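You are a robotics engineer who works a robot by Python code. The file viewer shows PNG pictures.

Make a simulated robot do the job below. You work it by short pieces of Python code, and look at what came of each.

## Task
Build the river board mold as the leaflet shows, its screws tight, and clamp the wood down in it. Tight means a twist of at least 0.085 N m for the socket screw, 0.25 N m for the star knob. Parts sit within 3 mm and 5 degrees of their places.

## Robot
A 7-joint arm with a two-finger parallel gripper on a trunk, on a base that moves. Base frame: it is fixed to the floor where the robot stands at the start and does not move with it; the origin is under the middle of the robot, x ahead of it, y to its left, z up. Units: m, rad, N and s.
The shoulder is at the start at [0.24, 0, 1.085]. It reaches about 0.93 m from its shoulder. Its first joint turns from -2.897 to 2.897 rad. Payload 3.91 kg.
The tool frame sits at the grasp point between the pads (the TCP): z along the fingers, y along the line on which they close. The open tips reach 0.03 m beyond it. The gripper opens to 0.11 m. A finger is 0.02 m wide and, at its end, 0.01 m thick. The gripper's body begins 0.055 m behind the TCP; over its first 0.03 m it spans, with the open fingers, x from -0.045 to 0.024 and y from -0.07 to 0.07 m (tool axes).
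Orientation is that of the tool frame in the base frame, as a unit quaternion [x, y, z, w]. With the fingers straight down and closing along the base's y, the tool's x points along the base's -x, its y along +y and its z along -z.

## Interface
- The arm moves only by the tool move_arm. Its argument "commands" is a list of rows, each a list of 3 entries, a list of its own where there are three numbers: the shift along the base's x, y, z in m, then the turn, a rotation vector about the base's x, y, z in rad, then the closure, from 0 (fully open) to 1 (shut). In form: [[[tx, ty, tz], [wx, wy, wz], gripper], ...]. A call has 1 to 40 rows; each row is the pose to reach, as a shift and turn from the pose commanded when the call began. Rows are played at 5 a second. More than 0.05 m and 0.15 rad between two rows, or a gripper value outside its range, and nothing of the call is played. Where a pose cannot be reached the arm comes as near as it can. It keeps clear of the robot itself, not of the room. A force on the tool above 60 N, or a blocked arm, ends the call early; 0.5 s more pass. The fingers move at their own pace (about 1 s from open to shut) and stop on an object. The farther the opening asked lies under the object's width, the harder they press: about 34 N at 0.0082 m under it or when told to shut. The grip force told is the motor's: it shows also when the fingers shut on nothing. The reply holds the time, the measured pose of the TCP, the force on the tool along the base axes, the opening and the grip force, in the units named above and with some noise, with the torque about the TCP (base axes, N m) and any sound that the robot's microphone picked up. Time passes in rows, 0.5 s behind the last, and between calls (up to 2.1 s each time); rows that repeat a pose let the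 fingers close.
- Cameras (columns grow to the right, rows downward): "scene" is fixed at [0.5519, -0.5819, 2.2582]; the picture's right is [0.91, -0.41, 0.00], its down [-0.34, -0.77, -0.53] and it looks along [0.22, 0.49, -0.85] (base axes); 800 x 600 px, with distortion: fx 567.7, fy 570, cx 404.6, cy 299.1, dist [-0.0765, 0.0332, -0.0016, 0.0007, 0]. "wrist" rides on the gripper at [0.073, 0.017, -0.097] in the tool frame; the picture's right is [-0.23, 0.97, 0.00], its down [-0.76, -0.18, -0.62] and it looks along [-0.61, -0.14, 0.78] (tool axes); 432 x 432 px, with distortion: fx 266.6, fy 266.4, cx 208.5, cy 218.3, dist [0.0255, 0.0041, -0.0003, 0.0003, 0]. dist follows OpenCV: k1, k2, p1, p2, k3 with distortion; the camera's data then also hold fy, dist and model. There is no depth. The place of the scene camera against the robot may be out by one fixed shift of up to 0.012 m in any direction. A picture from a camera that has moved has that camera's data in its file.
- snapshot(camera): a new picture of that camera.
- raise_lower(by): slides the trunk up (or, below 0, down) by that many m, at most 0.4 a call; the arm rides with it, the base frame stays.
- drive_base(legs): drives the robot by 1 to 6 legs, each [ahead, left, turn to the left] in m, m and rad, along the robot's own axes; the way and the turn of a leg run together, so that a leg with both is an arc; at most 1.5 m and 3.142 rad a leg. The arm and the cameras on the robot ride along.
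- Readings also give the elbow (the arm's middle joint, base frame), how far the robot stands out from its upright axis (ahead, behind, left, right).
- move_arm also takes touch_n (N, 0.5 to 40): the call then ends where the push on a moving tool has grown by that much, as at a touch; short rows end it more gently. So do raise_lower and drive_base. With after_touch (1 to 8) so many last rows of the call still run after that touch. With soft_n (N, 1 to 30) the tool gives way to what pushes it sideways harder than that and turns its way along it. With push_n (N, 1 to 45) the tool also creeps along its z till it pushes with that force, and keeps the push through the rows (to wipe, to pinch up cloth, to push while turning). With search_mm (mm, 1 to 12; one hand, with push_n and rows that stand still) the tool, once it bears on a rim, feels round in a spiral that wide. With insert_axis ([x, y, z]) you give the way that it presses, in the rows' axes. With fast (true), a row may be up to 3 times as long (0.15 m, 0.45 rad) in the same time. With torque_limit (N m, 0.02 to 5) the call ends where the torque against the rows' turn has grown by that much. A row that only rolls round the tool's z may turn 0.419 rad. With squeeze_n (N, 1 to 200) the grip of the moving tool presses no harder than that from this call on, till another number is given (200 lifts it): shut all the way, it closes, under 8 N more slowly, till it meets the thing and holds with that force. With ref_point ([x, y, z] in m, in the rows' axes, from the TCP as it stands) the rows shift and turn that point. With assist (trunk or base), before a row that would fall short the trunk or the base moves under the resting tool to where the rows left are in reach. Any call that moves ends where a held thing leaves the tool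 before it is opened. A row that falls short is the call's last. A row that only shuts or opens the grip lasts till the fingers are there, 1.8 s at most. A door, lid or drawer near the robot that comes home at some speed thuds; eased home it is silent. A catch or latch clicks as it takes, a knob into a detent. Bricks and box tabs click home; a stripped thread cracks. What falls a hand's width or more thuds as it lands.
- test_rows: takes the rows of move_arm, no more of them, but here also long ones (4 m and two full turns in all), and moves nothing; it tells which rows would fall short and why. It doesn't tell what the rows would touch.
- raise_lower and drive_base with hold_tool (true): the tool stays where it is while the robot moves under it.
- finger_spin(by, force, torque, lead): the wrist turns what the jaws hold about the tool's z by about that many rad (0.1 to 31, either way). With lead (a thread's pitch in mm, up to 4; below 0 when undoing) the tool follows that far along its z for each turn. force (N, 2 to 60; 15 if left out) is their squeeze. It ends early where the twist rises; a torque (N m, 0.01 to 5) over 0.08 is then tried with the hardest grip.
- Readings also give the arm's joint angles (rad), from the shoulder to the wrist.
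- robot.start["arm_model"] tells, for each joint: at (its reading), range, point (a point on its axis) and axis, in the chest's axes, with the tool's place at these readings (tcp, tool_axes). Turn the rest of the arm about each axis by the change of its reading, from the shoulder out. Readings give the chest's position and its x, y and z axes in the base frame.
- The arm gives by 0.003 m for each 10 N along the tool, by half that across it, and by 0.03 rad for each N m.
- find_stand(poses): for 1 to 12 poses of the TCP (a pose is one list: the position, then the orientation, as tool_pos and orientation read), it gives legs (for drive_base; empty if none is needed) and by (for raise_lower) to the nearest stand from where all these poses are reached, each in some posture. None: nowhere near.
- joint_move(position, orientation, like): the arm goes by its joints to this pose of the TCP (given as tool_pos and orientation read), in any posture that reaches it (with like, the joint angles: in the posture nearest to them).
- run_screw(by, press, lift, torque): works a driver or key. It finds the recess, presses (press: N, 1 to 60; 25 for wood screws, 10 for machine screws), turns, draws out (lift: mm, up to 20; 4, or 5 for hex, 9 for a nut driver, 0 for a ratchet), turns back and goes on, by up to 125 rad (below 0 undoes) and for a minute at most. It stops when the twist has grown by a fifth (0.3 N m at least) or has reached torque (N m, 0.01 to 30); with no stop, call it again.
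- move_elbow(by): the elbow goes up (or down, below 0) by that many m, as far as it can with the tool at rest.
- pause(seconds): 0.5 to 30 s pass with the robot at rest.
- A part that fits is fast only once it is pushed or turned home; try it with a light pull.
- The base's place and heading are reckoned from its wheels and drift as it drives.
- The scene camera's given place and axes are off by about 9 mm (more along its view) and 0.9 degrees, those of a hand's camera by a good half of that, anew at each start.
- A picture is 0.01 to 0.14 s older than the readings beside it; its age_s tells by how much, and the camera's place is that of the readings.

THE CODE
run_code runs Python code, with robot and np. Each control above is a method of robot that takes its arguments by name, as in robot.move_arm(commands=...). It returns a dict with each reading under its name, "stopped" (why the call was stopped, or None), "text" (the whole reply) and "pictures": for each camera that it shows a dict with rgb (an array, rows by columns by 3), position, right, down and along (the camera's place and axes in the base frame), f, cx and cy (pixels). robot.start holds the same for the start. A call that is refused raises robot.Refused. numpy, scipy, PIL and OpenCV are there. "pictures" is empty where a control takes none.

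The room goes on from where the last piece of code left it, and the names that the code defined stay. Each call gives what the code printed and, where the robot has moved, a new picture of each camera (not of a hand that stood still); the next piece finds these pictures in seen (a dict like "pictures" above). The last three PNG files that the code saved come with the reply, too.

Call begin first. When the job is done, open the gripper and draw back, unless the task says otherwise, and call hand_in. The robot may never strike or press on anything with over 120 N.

Request:
begin()

```text
The code runs in /workdir/runs/start0.
time_s: 0.0
tool_pos: [0.4652, 0.1237, 1.1569]
orientation: [-0.001, 1.0, -0.001, -0.001]
contact_force: [0.4, -0.2, -0.1]
torque: [0.0, 0.04, 0.02]
opening: 0.11
gripper_force: 0.1
joint angles: [0.677, 1.824, -0.773, 2.238, -0.824, 1.97, -1.314]
elbow: [0.5225, -0.199, 1.1997]
trunk travel left (down, up): [-0.6, 0.082]
robot x, y, heading: [0.0019, -0.0003, -0.002]
stands out: [0.596, 0.34, 0.34, 0.34]
chest position: [0.1407, 0.0001, 1.0849]
chest axes: [[1.0, 0.0, 0.0], [0.0, 1.0, 0.0], [0.0, 0.0, 1.0]]
at 0 s; pictures: scene, wrist
```

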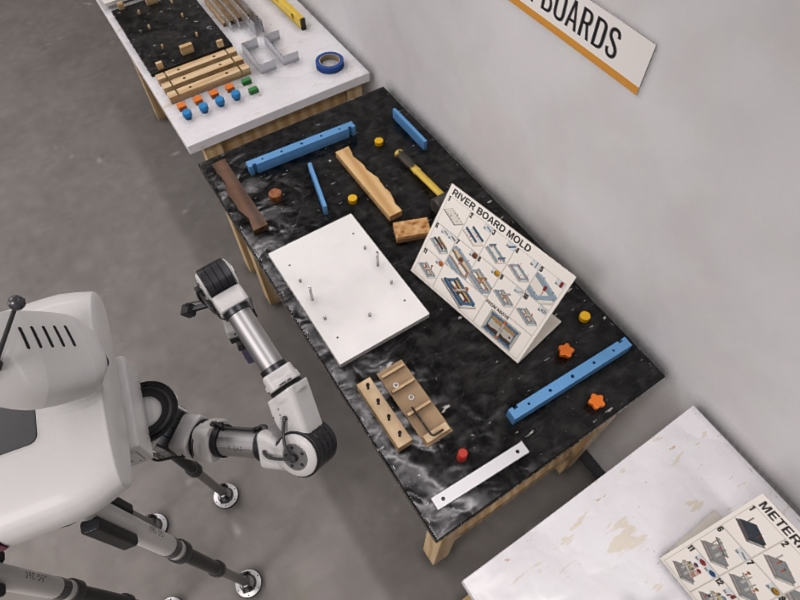

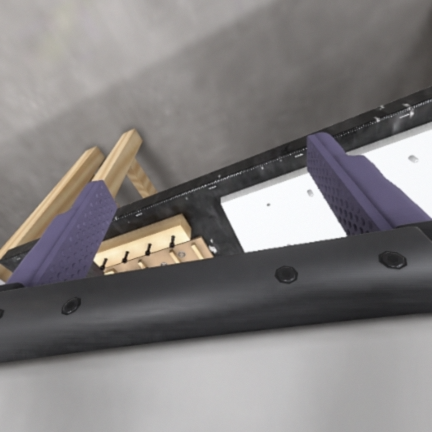

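```python
import cv2, os, json
from PIL import Image
print(os.getcwd())
st=robot.start
for k,v in st.items():
    if k!='pictures': print(k, v)
for c,p in st['pictures'].items():
    print(c,{k:(v if k!='rgb' else v.shape) for k,v in p.items()})
def save(img,name,crop=None,s=1):
    if crop is not None:
        x0,y0,x1,y1=crop; img=img[y0:y1,x0:x1]
    if s!=1: img=cv2.resize(img,None,fx=s,fy=s,interpolation=cv2.INTER_CUBIC)
    Image.fromarray(np.ascontiguousarray(img)).save(name)
sc0=st['pictures']['scene']['rgb']
save(sc0,'a.png',(400,170,590,370),5)
save(sc0,'b.png',(190,80,470,370),4)
save(sc0,'c.png',(340,290,680,550),4)
```

```text
/workdir/runs/start0
stopped None
text time_s: 0.0
tool_pos: [0.4652, 0.1237, 1.1569]
orientation: [-0.001, 1.0, -0.001, -0.001]
contact_force: [0.4, -0.2, -0.1]
torque: [0.0, 0.04, 0.02]
opening: 0.11
gripper_force: 0.1
joint angles: [0.677, 1.824, -0.773, 2.238, -0.824, 1.97, -1.314]
elbow: [0.5225, -0.199, 1.1997]
trunk travel left (down, up): [-0.6, 0.082]
robot x, y, heading: [0.0019, -0.0003, -0.002]
stands out: [0.596, 0.34, 0.34, 0.34]
chest position: [0.1407, 0.0001, 1.0849]
chest axes: [[1.0, 0.0, 0.0], [0.0, 1.0, 0.0], [0.0, 0.0, 1.0]]
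time_s 0.0
tool_pos [0.4652, 0.1237, 1.1569]
orientation [-0.001, 1.0, -0.001, -0.001]
contact_force [0.4, -0.2, -0.1]
torque [0.0, 0.04, 0.02]
opening 0.11
gripper_force 0.1
joint angles [0.677, 1.824, -0.773, 2.238, -0.824, 1.97, -1.314]
elbow [0.5225, -0.199, 1.1997]
trunk travel left (down, up) [-0.6, 0.082]
robot x, y, heading [0.0019, -0.0003, -0.002]
stands out [0.596, 0.34, 0.34, 0.34]
chest position [0.1407, 0.0001, 1.0849]
chest axes [[1.0, 0.0, 0.0], [0.0, 1.0, 0.0], [0.0, 0.0, 1.0]]
arm_model {'at': [0.67649, 1.82457, -0.77266, 2.23838, -0.8238, 1.97013, -1.31406], 'range': [[-2.86234, 2.86234], [-1.15192, 2.16421], [-2.56563, 2.56563], [0.03491, 2.56563], [-2.86234, 2.86234], [-2.00713, 2.00713], [-3.00197, 3.00197]], 'point': [[0.1, 0.0, 0.1], [0.1, 0.0, 0.0], [0.1815, -0.0654, 0.0271], [0.3822, -0.195, 0.1148], [0.3826, -0.0948, 0.1817], [0.3253, 0.1234, 0.2769], [0.3253, 0.1234, 0.2069]], 'axis': [[0.0, 0.0, -1.0], [-0.626, -0.7798, 0.0], [0.7549, -0.606, 0.251], [-0.5849, -0.4487, 0.6757], [-0.2342, 0.891, 0.3889], [-0.9672, -0.2541, -0.0003], [0.0003, 0.0002, -1.0]], 'slides': [False, False, False, False, False, False, False], 'tcp': [0.3254, 0.1234, 0.0719], 'tool_axes': [[-1.0, -0.0002, -0.0003], [-0.0002, 1.0, 0.0002], [0.0003, 0.0002, -1.0]]}
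scene {'position': array([ 0.5519, -0.5819,  2.2582]), 'right': array([ 0.9137, -0.4064,  0.    ]), 'down': array([-0.3439, -0.7731, -0.533 ]), 'along': array([ 0.2166,  0.487 , -0.8461]), 'f': 567.7, 'cx': 404.6, 'cy': 299.1, 'fy': 570.0, 'dist': array([-0.0765,  0.0332, -0.0016,  0.0007,  0.    ]), 'model': 'radial', 'age_s': 0.111, 'rgb': (600, 800, 3)}
wrist {'position': array([0.3921, 0.1413, 1.2543]), 'right': array([0.2261, 0.9741, 0.0012]), 'down': array([ 0.7603, -0.1772,  0.6249]), 'along': array([ 0.6089, -0.1404, -0.7807]), 'f': 266.6, 'cx': 208.5, 'cy': 218.3, 'fy': 266.4, 'dist': array([ 0.0255,  0.0041, -0.0003,  0.0003,  0.    ]), 'model': 'radial', 'age_s': 0.117, 'rgb': (432, 432, 3)}
at 0 s; pictures: a.png, b.png, c.png
```

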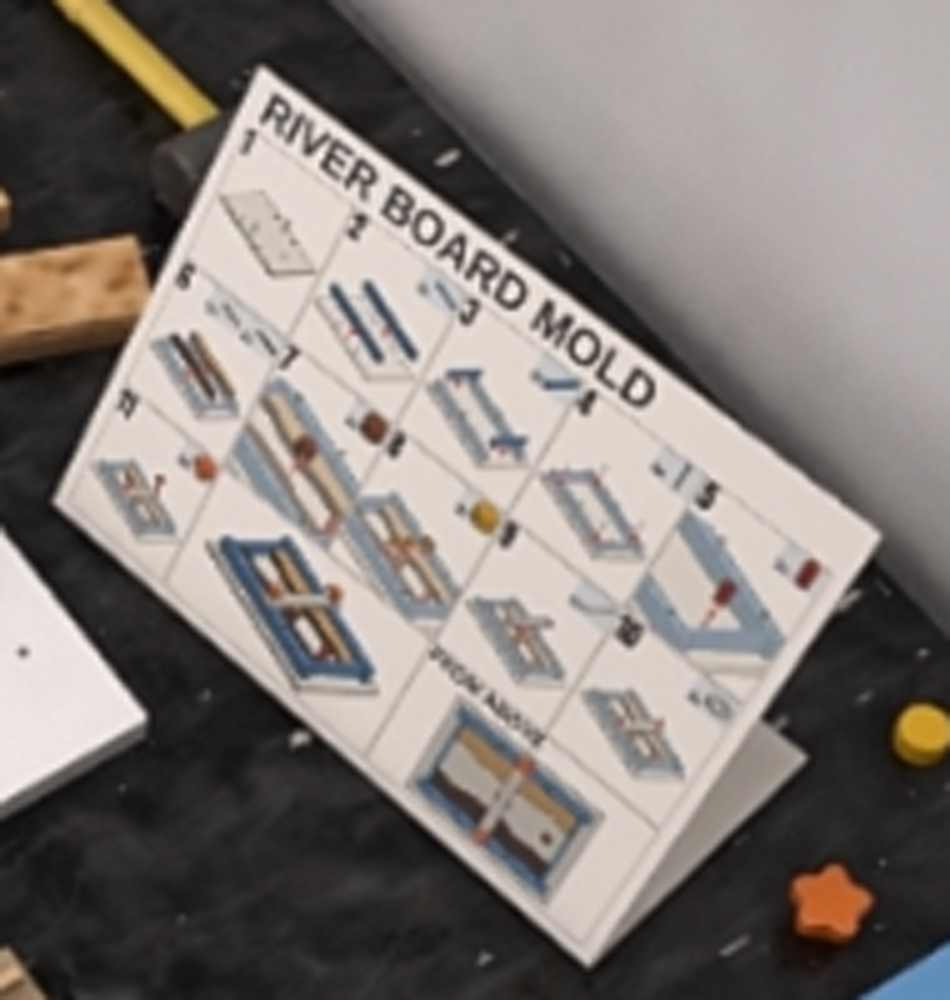

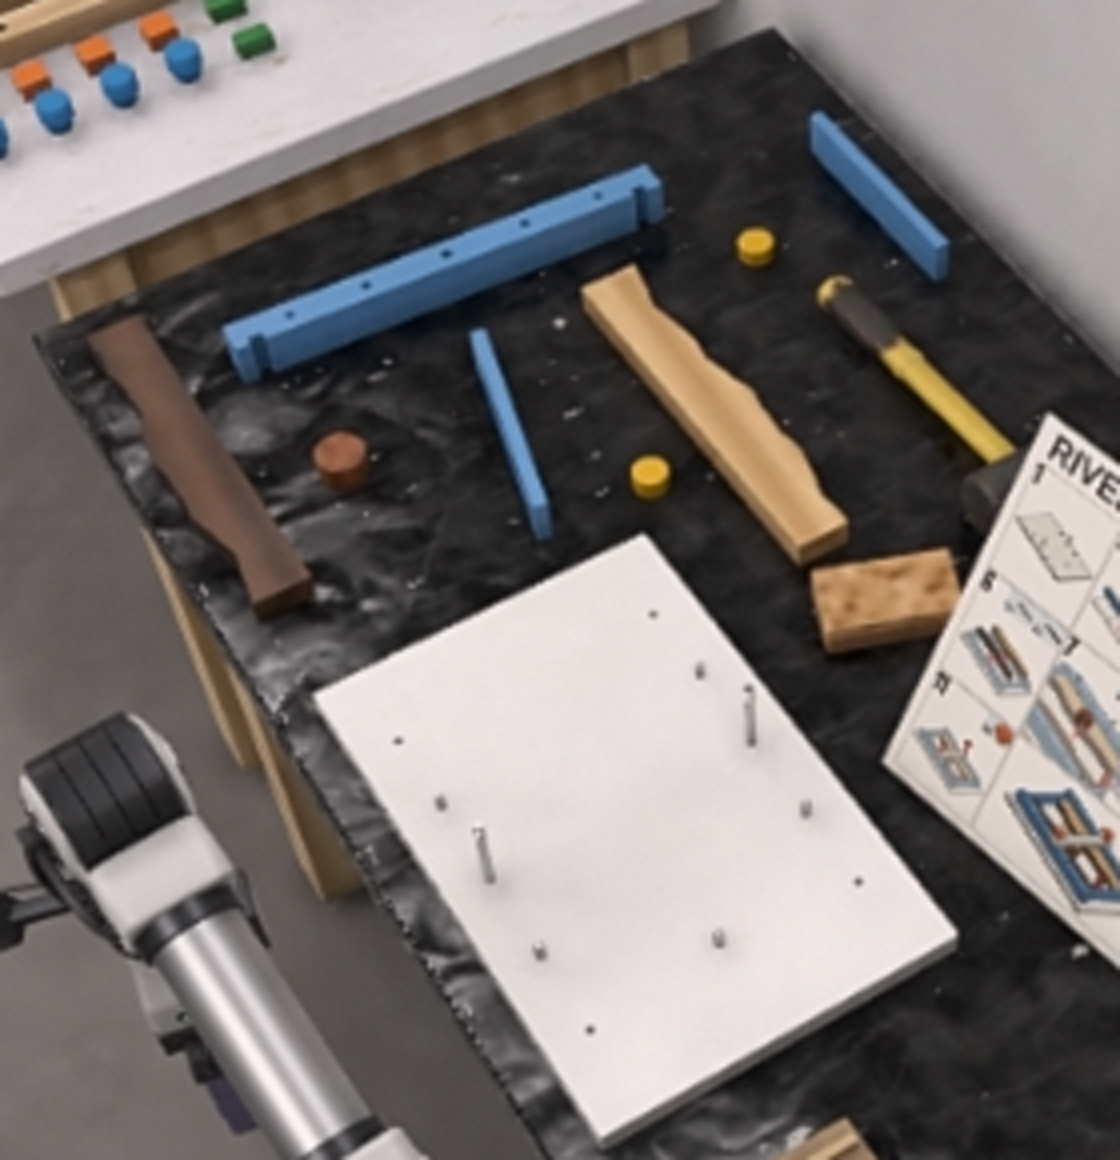

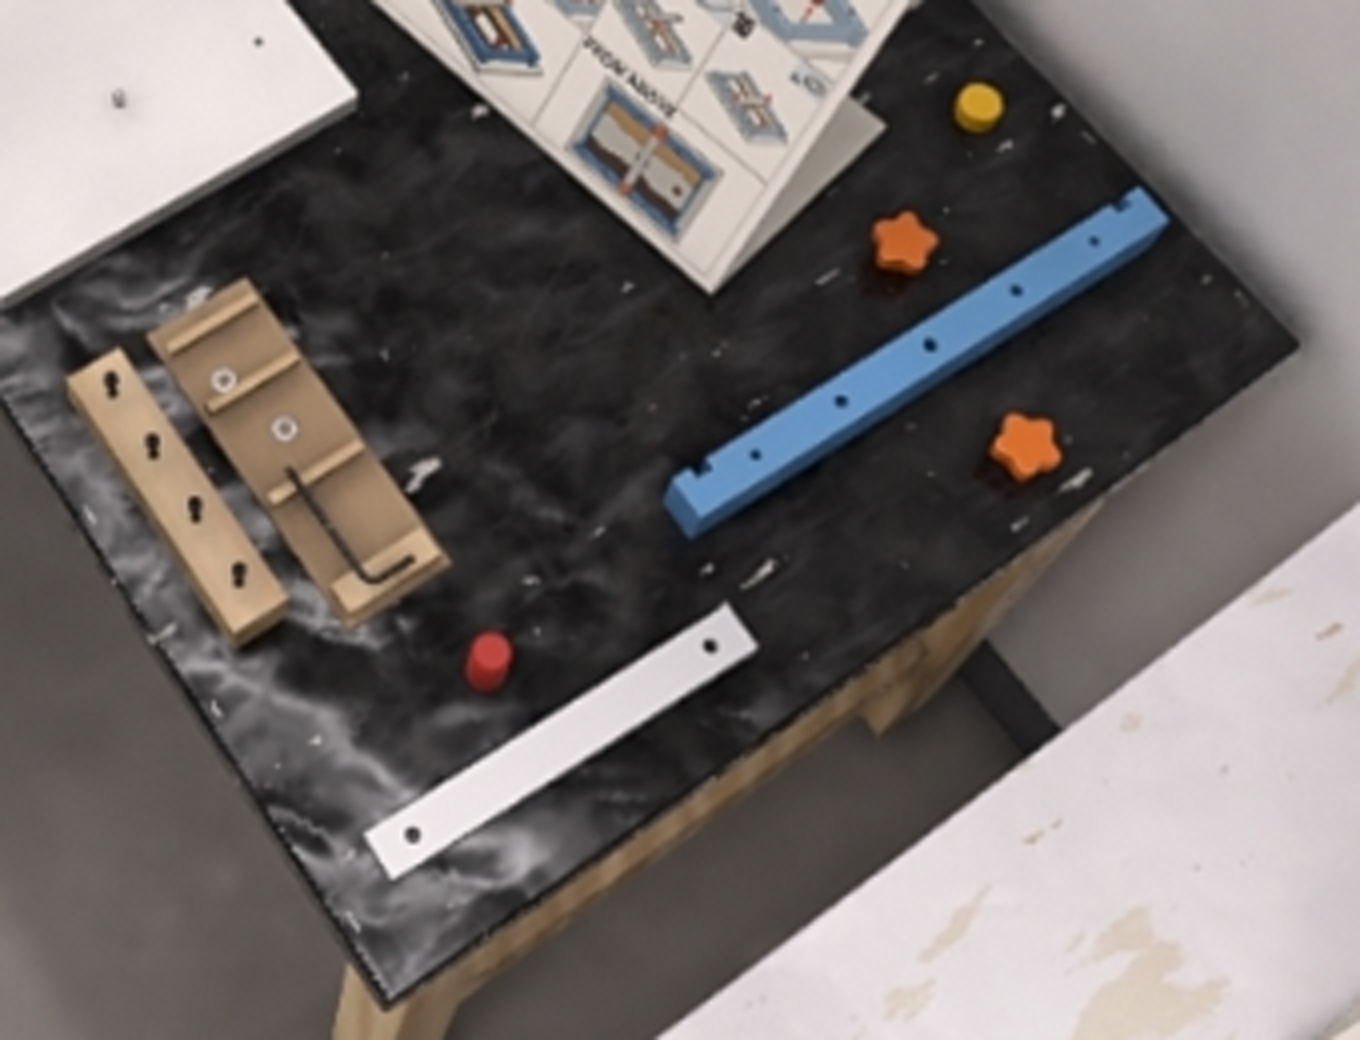

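```python
from scipy.spatial.transform import Rotation as R
def K(p): return np.array([[p['f'],0,p['cx']],[0,p['fy'],p['cy']],[0,0,1.]])
def Rc(p): return np.array([p['right'],p['down'],p['along']]).T
def ray(p,u,v):
    n=cv2.undistortPoints(np.array([[[u,v]]],float),K(p),np.array(p['dist'],float))[0,0]
    d=Rc(p)@np.array([n[0],n[1],1.]); return np.array(p['position'],float),d/np.linalg.norm(d)
def onz(p,u,v,z):
    o,d=ray(p,u,v); return o+d*(z-o[2])/d[2]
def proj(p,X):
    X=np.atleast_2d(np.array(X,float)); c=(X-p['position'])@Rc(p)
    uv,_=cv2.projectPoints(c.reshape(-1,1,3),np.zeros(3),np.zeros(3),K(p),np.array(p['dist'],float))
    return uv.reshape(-1,2)
def tri(obs):
    A=np.zeros((3,3));b=np.zeros(3);rs=[]
    for p,u,v in obs:
        o,d=ray(p,u,v);M=np.eye(3)-np.outer(d,d);A+=M;b+=M@o;rs.append((o,M))
    X=np.linalg.solve(A,b); return X,[round(float(np.linalg.norm(M@(X-o))),4) for o,M in rs]
np.set_printoptions(precision=4,suppress=True)
S0=st['pictures']['scene'];W0=st['pictures']['wrist']
print(tri([(S0,341,364.5),(W0,220,201)]))
print(tri([(S0,337.5,337.5),(W0,269,205)]))
for n,uv in dict(tA=(199,164),tB=(384,88),tC=(664,376),tD=(437,540),leafBL=(411,270),leafBR=(517,363),pl1=(269,253),pl2=(351,213),pl3=(429,314),pl4=(341,364)).items():
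    print(n,onz(S0,*uv,0.8),onz(S0,*uv,0.9))
```

```text
(array([0.6657, 0.1004, 0.861 ]), [0.0011, 0.0011])
(array([0.6874, 0.1821, 0.8667]), [0.0022, 0.0022])
tA [0.4781 1.0863 0.8   ] [0.4831 0.9719 0.9   ]
tB [1.2539 1.2    0.8   ] [1.2058 1.0778 0.9   ]
tC [ 1.4931 -0.2772  0.8   ] [ 1.4286 -0.2981  0.9   ]
tD [ 0.7172 -0.4032  0.8   ] [ 0.7058 -0.4154  0.9   ]
leafBL [0.9872 0.3474 0.8   ] [0.9573 0.2837 0.9   ]
leafBR [ 1.1304 -0.0683  0.8   ] [ 1.0907 -0.1035  0.9   ]
pl1 [0.5976 0.5938 0.8   ] [0.5945 0.5132 0.9   ]
pl2 [0.8989 0.642  0.8   ] [0.8751 0.558  0.9   ]
pl3 [0.9705 0.1799 0.8   ] [0.9418 0.1277 0.9   ]
pl4 [0.672  0.1326 0.8   ] [0.6638 0.0836 0.9   ]
at 0 s; pictures: none, as the robot has not moved
```

```python
LAST={'r':st}; GR={'g':0.0}
def upd(r):
    LAST['r']=r; return r
def P(): return np.array(LAST['r']['tool_pos'],float)
def Q(): return R.from_quat(LAST['r']['orientation'])
def brief(r,tag=''):
    print(tag,'t',r['time_s'],'pos',r['tool_pos'],'q',r['orientation'],'F',r['contact_force'],'T',r['torque'],'open',r['opening'],'gf',r['gripper_force'],'stopped',r['stopped'])
    extra=[l for l in r['text'].split('\n') if not any(l.startswith(k) for k in ['time_s','tool_pos','orientation','contact_force','torque:','opening','gripper_force','joint angles','elbow','trunk travel','robot x','stands out','chest'])]
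    if extra: print('   ',extra)
r=upd(robot.drive_base(legs=[[0.174,0.18,0.0],[0,0,0.159]]))
print(r['text'])
for i in range(4):
    r=upd(robot.pause(seconds=0.5)); brief(r)
print(r.keys())
```

```text
time_s: 2.9
tool_pos: [0.6126, 0.37, 1.1562]
orientation: [-0.076, 0.997, 0.001, 0.0]
contact_force: [-0.4, -1.4, 0.0]
torque: [0.0, 0.0, -0.04]
opening: 0.11
gripper_force: 0.0
joint angles: [0.677, 1.824, -0.773, 2.238, -0.824, 1.97, -1.314]
elbow: [0.7176, 0.0634, 1.2012]
trunk travel left (down, up): [-0.6, 0.082]
robot x, y, heading: [0.1741, 0.1789, 0.15]
stands out: [0.596, 0.34, 0.34, 0.34]
chest position: [0.3102, 0.1988, 1.0849]
chest axes: [[0.9881, 0.1538, -0.0001], [-0.1538, 0.9881, 0.0], [0.0001, 0.0, 1.0]]
 t 3.4 pos [0.6125, 0.3703, 1.1562] q [-0.077, 0.997, 0.001, 0.0] F [0.6, -0.4, -1.1] T [0.03, 0.0, 0.01] open 0.11 gf 0.1 stopped None
    ['mean force: [-0.27, -0.17, -0.18]']
 t 3.9 pos [0.6124, 0.3703, 1.1562] q [-0.077, 0.997, 0.001, 0.0] F [-0.4, 0.2, 0.5] T [0.01, -0.02, 0.02] open 0.11 gf 0.1 stopped None
    ['mean force: [-0.37, 0.19, 0.22]']
 t 4.4 pos [0.6124, 0.3703, 1.1562] q [-0.077, 0.997, 0.001, 0.0] F [0.0, -1.2, 0.4] T [-0.02, 0.0, -0.01] open 0.11 gf 0.1 stopped None
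    ['mean force: [0.05, 0.2, -0.02]']
 t 4.9 pos [0.6124, 0.3703, 1.1562] q [-0.077, 0.997, 0.001, 0.0] F [0.3, 0.1, -0.3] T [-0.01, 0.04, -0.02] open 0.11 gf 0.0 stopped None
    ['mean force: [-0.24, -0.03, -0.12]']
dict_keys(['stopped', 'text', 'time_s', 'tool_pos', 'orientation', 'contact_force', 'mean force', 'torque', 'opening', 'gripper_force', 'joint angles', 'elbow', 'trunk travel left (down, up)', 'robot x, y, heading', 'stands out', 'chest position', 'chest axes', 'pictures'])
at 5 s; pictures: scene, wrist
```

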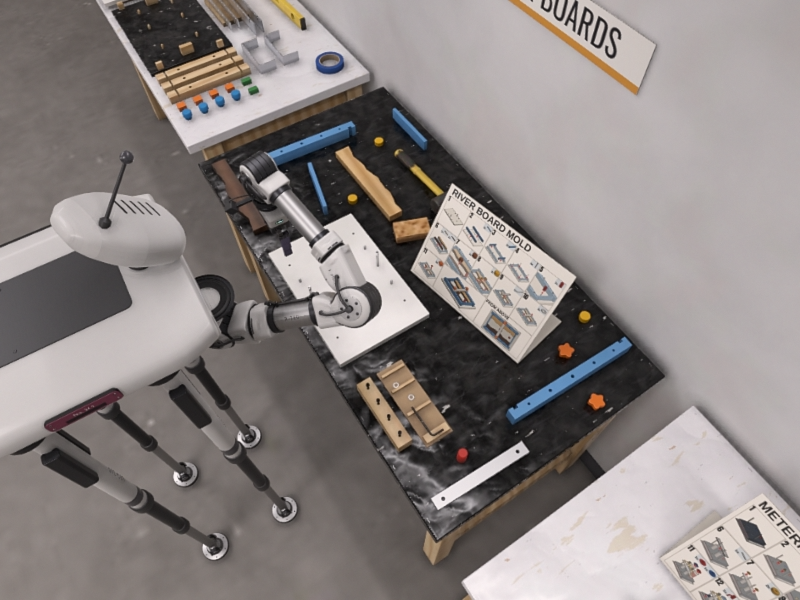

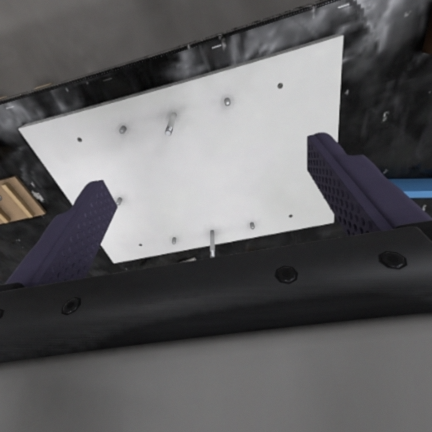

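```python
ZT=0.85
BL=onz(S0,411,270,ZT);BR=onz(S0,517,363,ZT)
e=(BR-BL)/np.linalg.norm(BR-BL)
def onplane(p,u,v,X0,n):
    o,d=ray(p,u,v); return o+d*((X0-o)@n)/(d@n)
TL=onplane(S0,452,183,BL,e);TR=onplane(S0,577,277,BR,e)
print(BL,BR,TL,TR,np.linalg.norm(BR-BL),np.linalg.norm(TL-BL),np.linalg.norm(TR-BR))
def rows_to(pos,rot,g=None,step=0.03,astep=0.1,p0=None,r0=None,hold=0):
    p0=P() if p0 is None else p0; r0=Q() if r0 is None else r0
    g=GR['g'] if g is None else g
    d=np.array(pos,float)-p0; w=(rot*r0.inv()).as_rotvec()
    n=int(max(1,np.ceil(np.linalg.norm(d)/step),np.ceil(np.linalg.norm(w)/astep)))
    if n>40-hold: n=40-hold
    rows=[[list(map(float,d*(i+1)/n)),list(map(float,w*(i+1)/n)),float(g)] for i in range(n)]
    return rows+[rows[-1]]*hold
def goto(pos,rot=None,g=None,step=0.03,astep=0.1,hold=0,quiet=False,**kw):
    rot=Q() if rot is None else rot
    if g is not None: GR['g']=g
    r=upd(robot.move_arm(commands=rows_to(pos,rot,g,step,astep,hold=hold),**kw))
    if not quiet or r['stopped']:
        brief(r); print('    err mm',((P()-np.array(pos))*1000).round(1),'rot deg',np.degrees((Q()*rot.inv()).as_rotvec()).round(2),'J',r['joint angles'])
    return r
def test(pos,rot):
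    d=np.array(pos,float)-P(); w=(rot*Q().inv()).as_rotvec()
    r=robot.test_rows(commands=rows_to(pos,rot)); print(r['text'] if isinstance(r,dict) else r); return r
def frame(z,xhint):
    z=np.array(z,float);z/=np.linalg.norm(z);x=np.array(xhint,float);x-=z*(x@z);x/=np.linalg.norm(x)
    return R.from_matrix(np.array([x,np.cross(z,x),z]).T)
def down(yaw):  # yaw 0: tool x along -x
    return R.from_euler('z',yaw)*R.from_quat([0,1,0,0])
CAMP=np.array([0.073,0.017,-0.097])
up=(TL-BL+TR-BR);up/=np.linalg.norm(up)
nl=np.cross(e,up); print(up,nl)
C=(BL+BR+TL+TR)/4; print(C)
# camera in tool frame from readings
Wn=seen['wrist']; print(Q().inv().apply(Wn['position']-P()), Q().inv().apply(Rc(Wn).T))
```

```text
[0.9723 0.3156 0.85  ] [ 1.1105 -0.0859  0.85  ] [1.1149 0.3647 1.1157] [ 1.2626 -0.0336  1.1062] 0.4246135503140486 0.30555305940239597 0.3024681221018073
[0.4847 0.1669 0.8586] [-0.8118 -0.2796  0.5126]
[1.1151 0.1402 0.9805]
[ 0.0718  0.0171 -0.0992] [[-0.2272  0.9738  0.0018]
 [-0.7624 -0.1768 -0.6226]
 [-0.6059 -0.1429  0.7825]]
at 5 s; pictures: none, as the robot has not moved
```

```python
def leafpose(a,b,dist,tilt=20):
    # a: along the bottom edge from BL, b: up
    tgt=BL+e*a+up*b
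    vd=-nl
    t=np.radians(tilt)
    z=vd*np.cos(t)-up*np.sin(t)
    rot=frame(z,-up)
    cam=tgt+nl*dist
    return cam-rot.apply(CAMP),rot
pos,rot=leafpose(0.21,0.16,0.26)
print(pos)
test(pos,rot)
```

```text
[1.0241 0.0933 1.0915]
every row is in reach
at 5 s; pictures: scene, wrist
```

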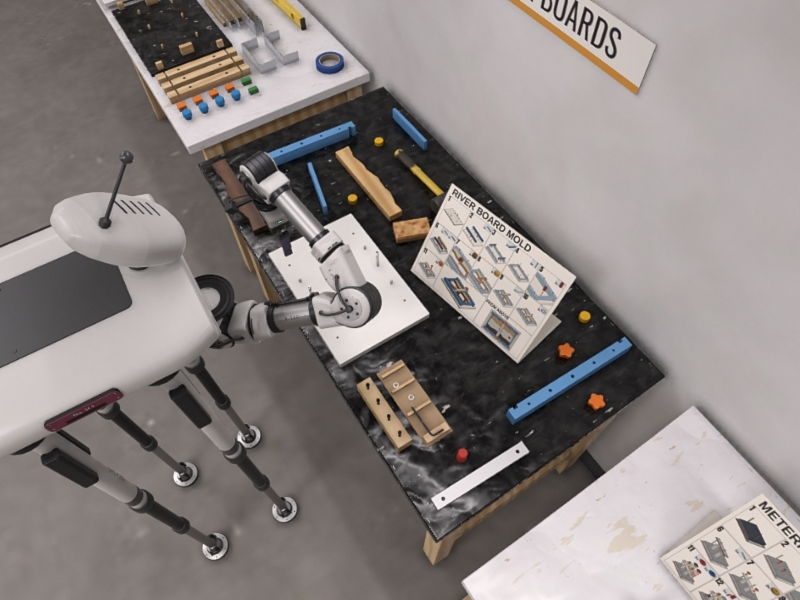

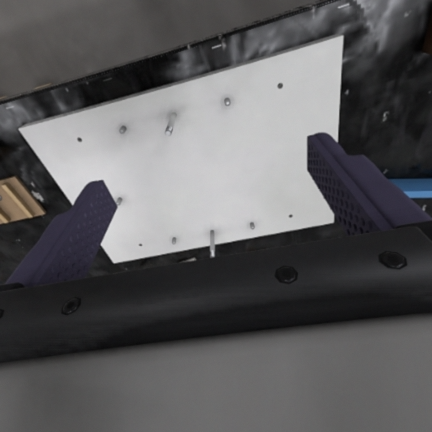

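```python
SHOTS=[]
def snap(cam='wrist',n=1):
    acc=None
    for i in range(n):
        r=robot.snapshot(camera=cam); p=r['pictures'][cam]
        acc=p['rgb'].astype(np.float32) if acc is None else acc+p['rgb']
    p=dict(p); p['rgb']=np.clip(acc/n+0.5,0,255).astype(np.uint8); p['tp']=P(); p['tq']=Q()
    if cam=='wrist': SHOTS.append(p); p['id']=len(SHOTS)-1
    return p
def rect(p,O,ex,ey,xr,yr,res):
    xs=np.arange(xr[0],xr[1],res);ys=np.arange(yr[1],yr[0],-res)
    X,Y=np.meshgrid(xs,ys)
    pts=np.array(O)+X[...,None]*np.array(ex)+Y[...,None]*np.array(ey)
    c=(pts-p['position'])@Rc(p)
    x=c[...,0]/c[...,2];y=c[...,1]/c[...,2];r2=x*x+y*y;k1,k2,p1,p2,k3=p['dist']
    f=1+k1*r2+k2*r2*r2
    xd=x*f+2*p1*x*y+p2*(r2+2*x*x);yd=y*f+p1*(r2+2*y*y)+2*p2*x*y
    u=(xd*p['f']+p['cx']).astype(np.float32);v=(yd*p['fy']+p['cy']).astype(np.float32)
    u[c[...,2]<=0]=-10
    return cv2.remap(p['rgb'],u,v,cv2.INTER_CUBIC)
goto(pos,rot,hold=2)
p=snap(n=3)
save(rect(p,BL,e,up,(-0.03,0.46),(-0.03,0.33),0.0004),'a.png')
```

```text
t 8.9 pos [1.0248, 0.0933, 1.0915] q [-0.157, 0.929, 0.053, 0.332] F [-0.3, -0.4, 0.1] T [-0.05, 0.0, 0.0] open 0.11 gf 0.0 stopped None
    ['mean force: [0.51, -0.66, 0.33]', "joints allow a turn about the tool's z of: [6.283, 0.0]"]
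    err mm [ 0.7 -0.  -0. ] rot deg [-0.28 -0.22  0.07] J [1.246, 1.583, -1.154, 1.635, -1.679, 1.316, -2.932]
at 9 s; pictures: scene, wrist, a.png
```

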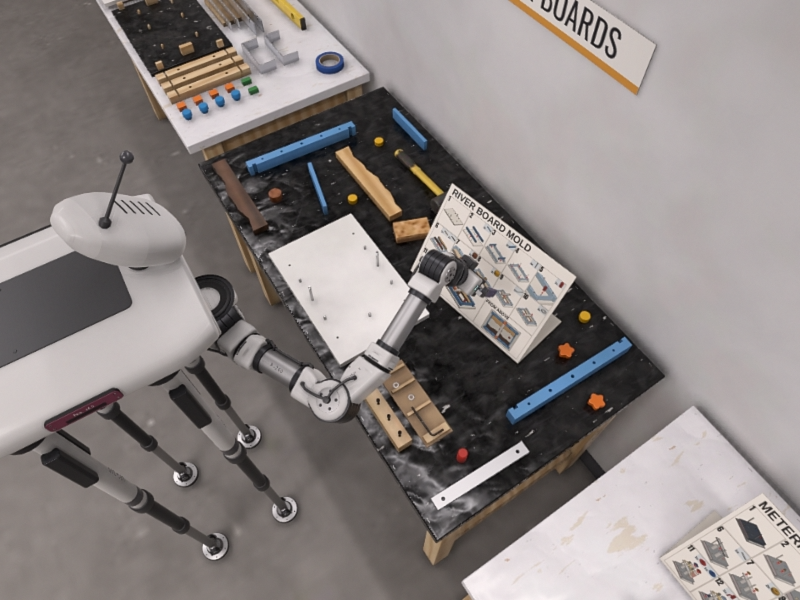

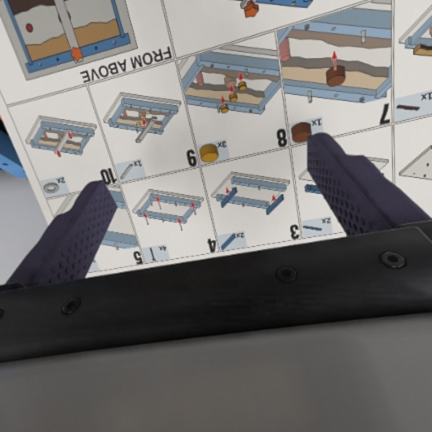

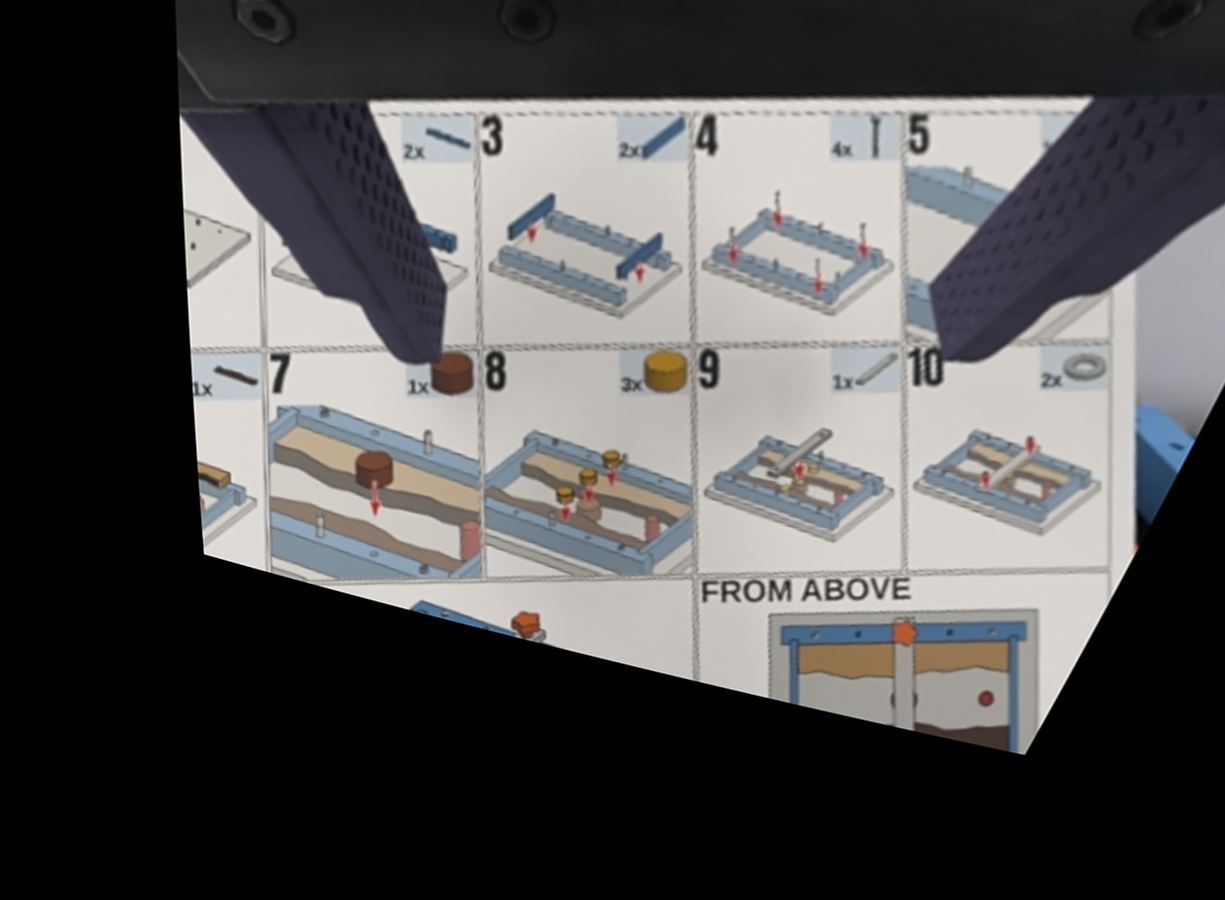

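```python
LV={}
def leafshot(a,b,dist=0.185,name=None,w=0.10,h=0.06):
    pos,rot=leafpose(a,b,dist)
    r=goto(pos,rot,hold=2,quiet=True)
    print(((P()-pos)*1000).round(1),r['joint angles'])
    p=snap(n=3); LV[(a,b)]=p
    if name: save(rect(p,BL,e,up,(a-w,a+w),(b-h-0.02,b+h),0.00016),name)
leafshot(0.345,0.235,name='a.png')
leafshot(0.215,0.235,name='b.png')
leafshot(0.085,0.235,name='c.png')
```

```text
[-115.5   76.7  -21.4] [1.22, 1.662, -1.213, 1.497, -1.593, 1.257, -3.009]
[-65.9 -40.3 -18.4] [1.199, 1.679, -1.229, 1.471, -1.583, 1.243, -3.009]
[ 0.1 -1.1 -0.1] [0.925, 1.763, -1.279, 1.468, -1.676, 1.244, -2.717]
at 12 s; pictures: scene, wrist, a.png, b.png, c.png
```

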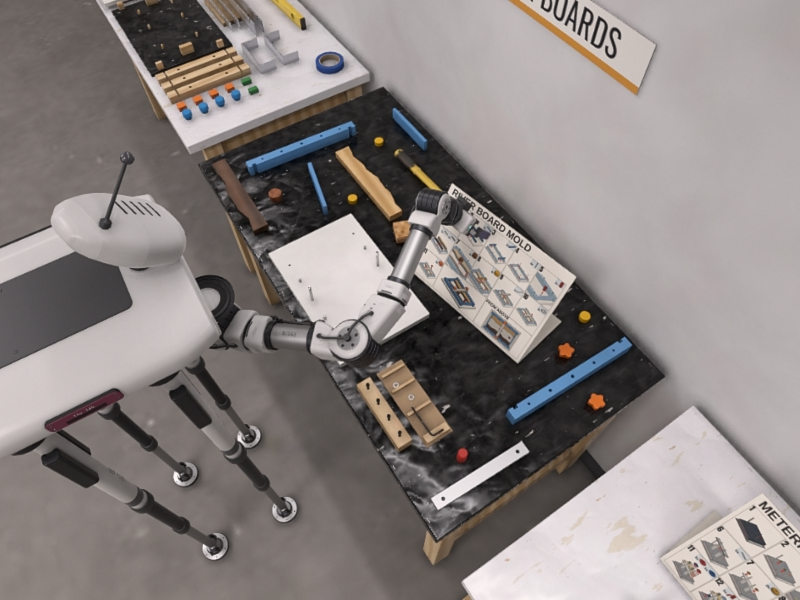

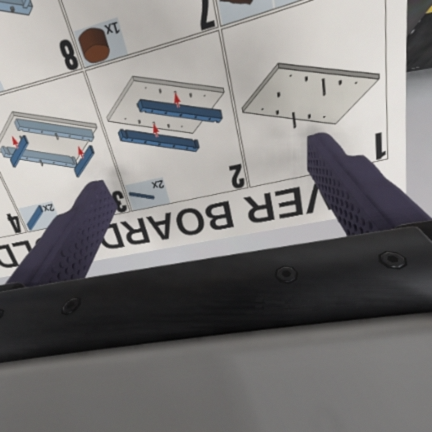

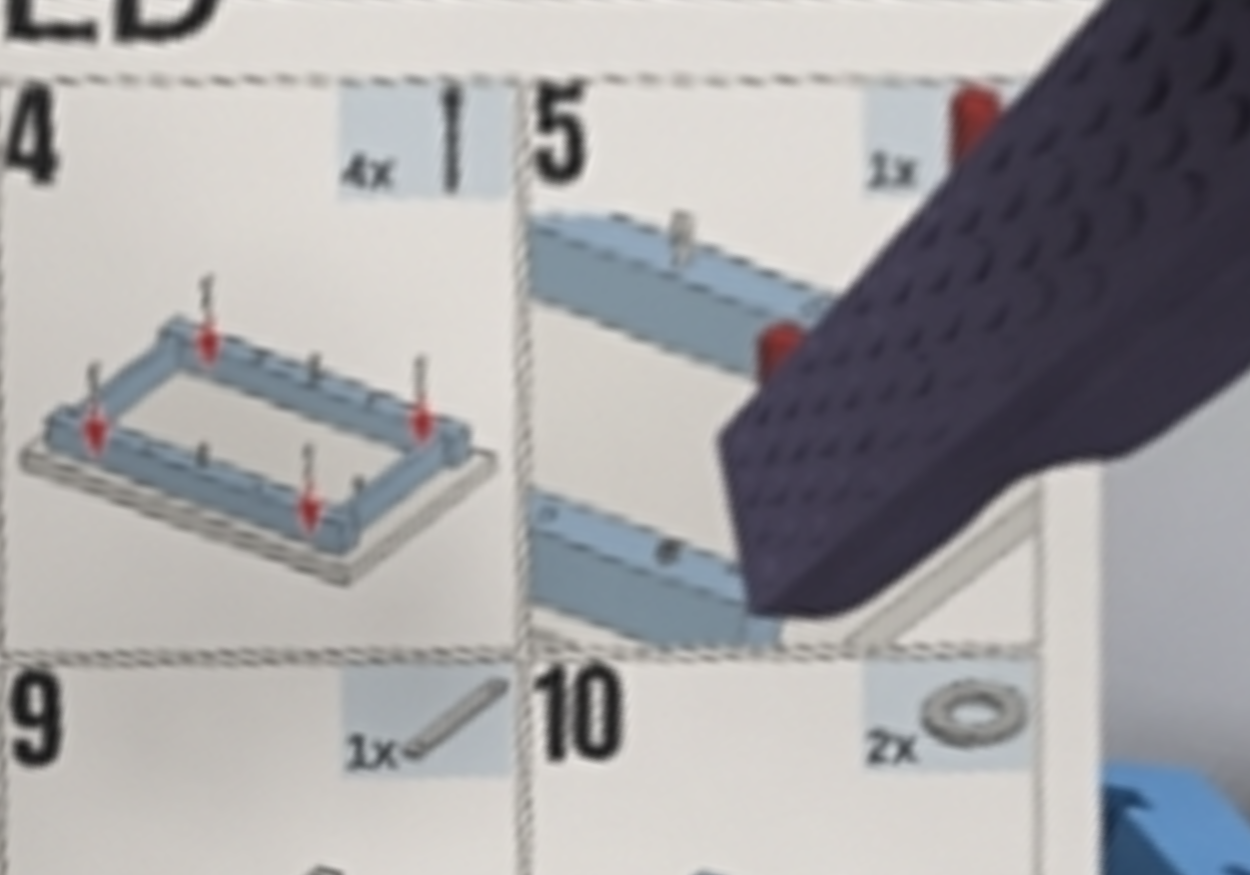

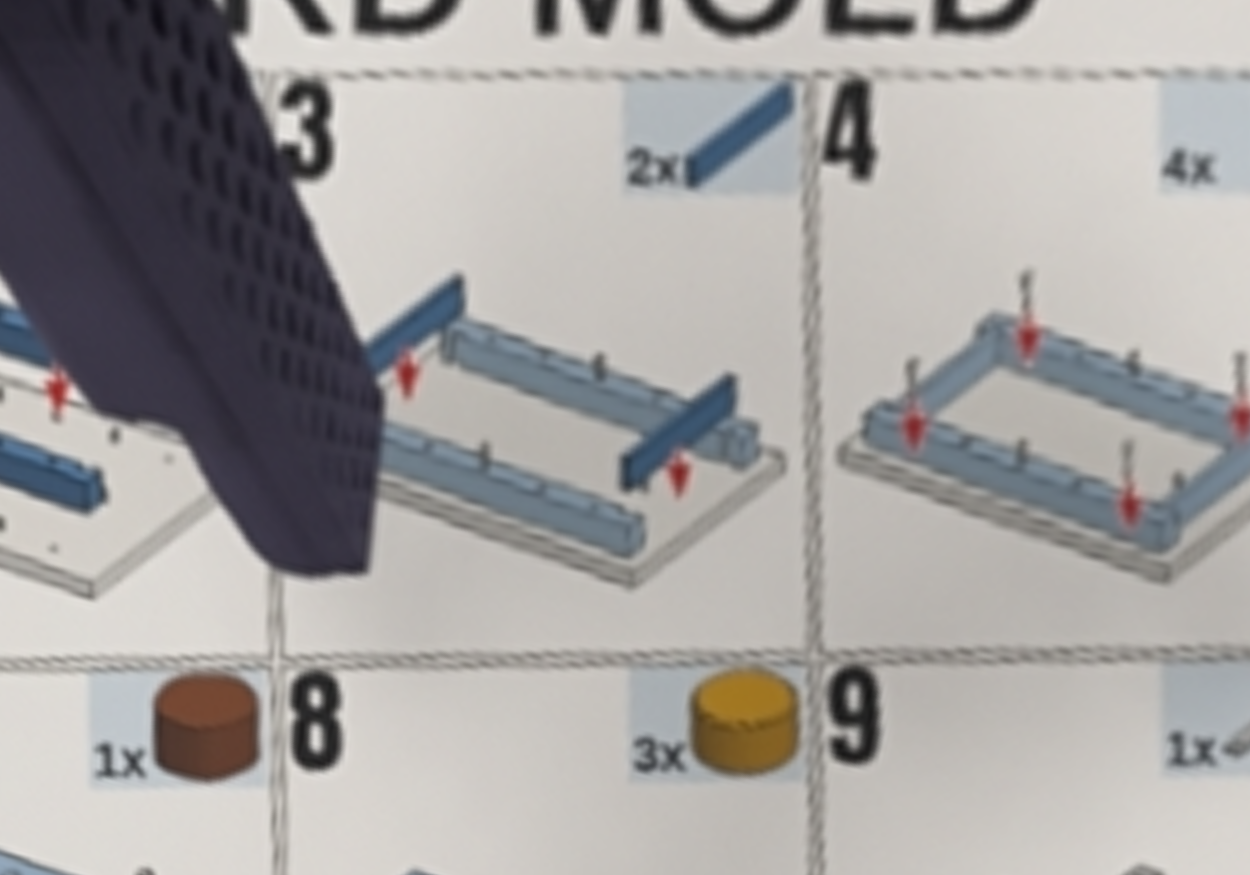

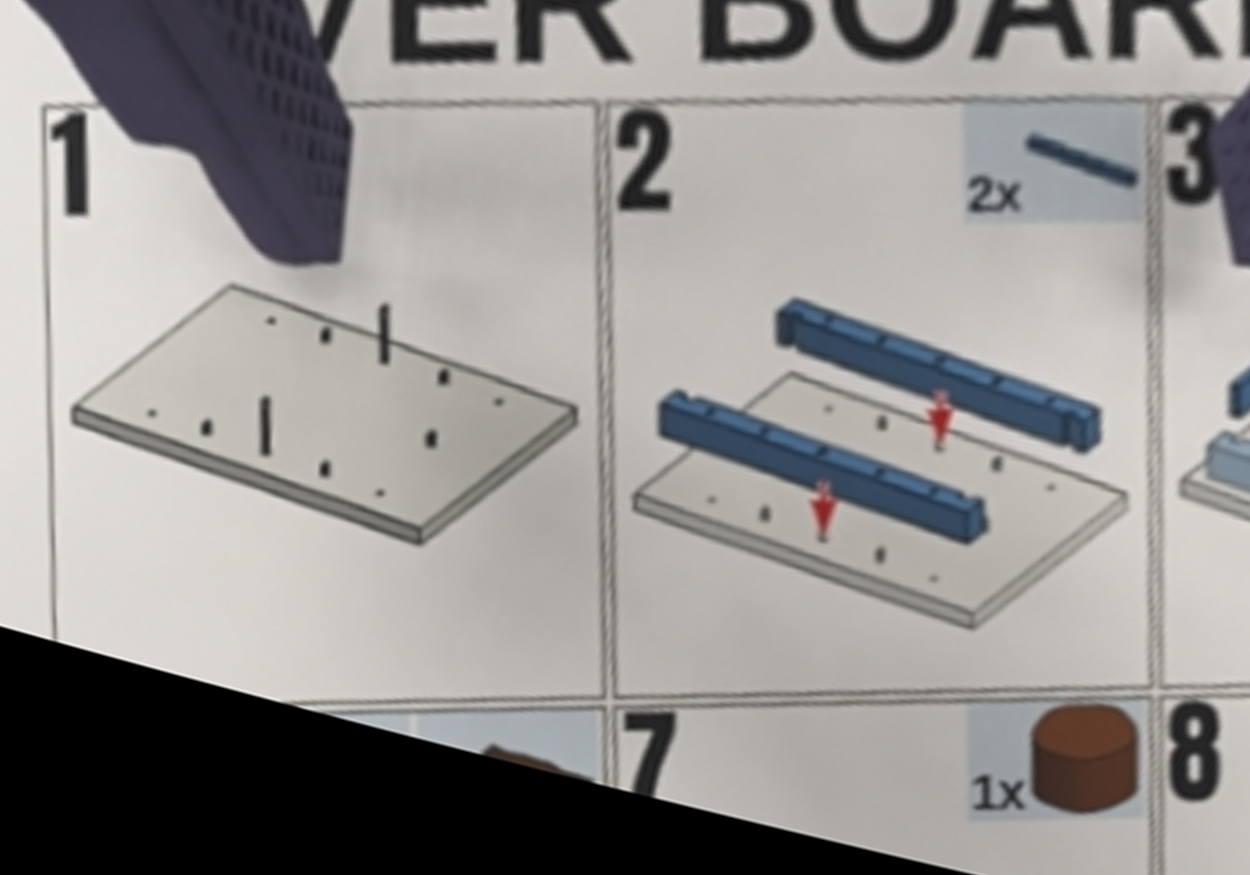

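```python
leafshot(0.085,0.145,name='a.png')
leafshot(0.085,0.06,name='b.png',dist=0.19)
leafshot(0.16,0.06,name='c.png',dist=0.19)
```

```text
[0.1 0.2 1.2] [1.077, 1.669, -1.358, 1.738, -1.782, 1.168, -2.595]
[-1.  -0.7 -0.3] [1.211, 1.587, -1.443, 1.939, -1.888, 1.112, -2.515]
[2.  2.9 0.1] [1.274, 1.571, -1.433, 1.803, -1.787, 1.068, -2.74]
at 16 s; pictures: scene, wrist, a.png, b.png, c.png
```

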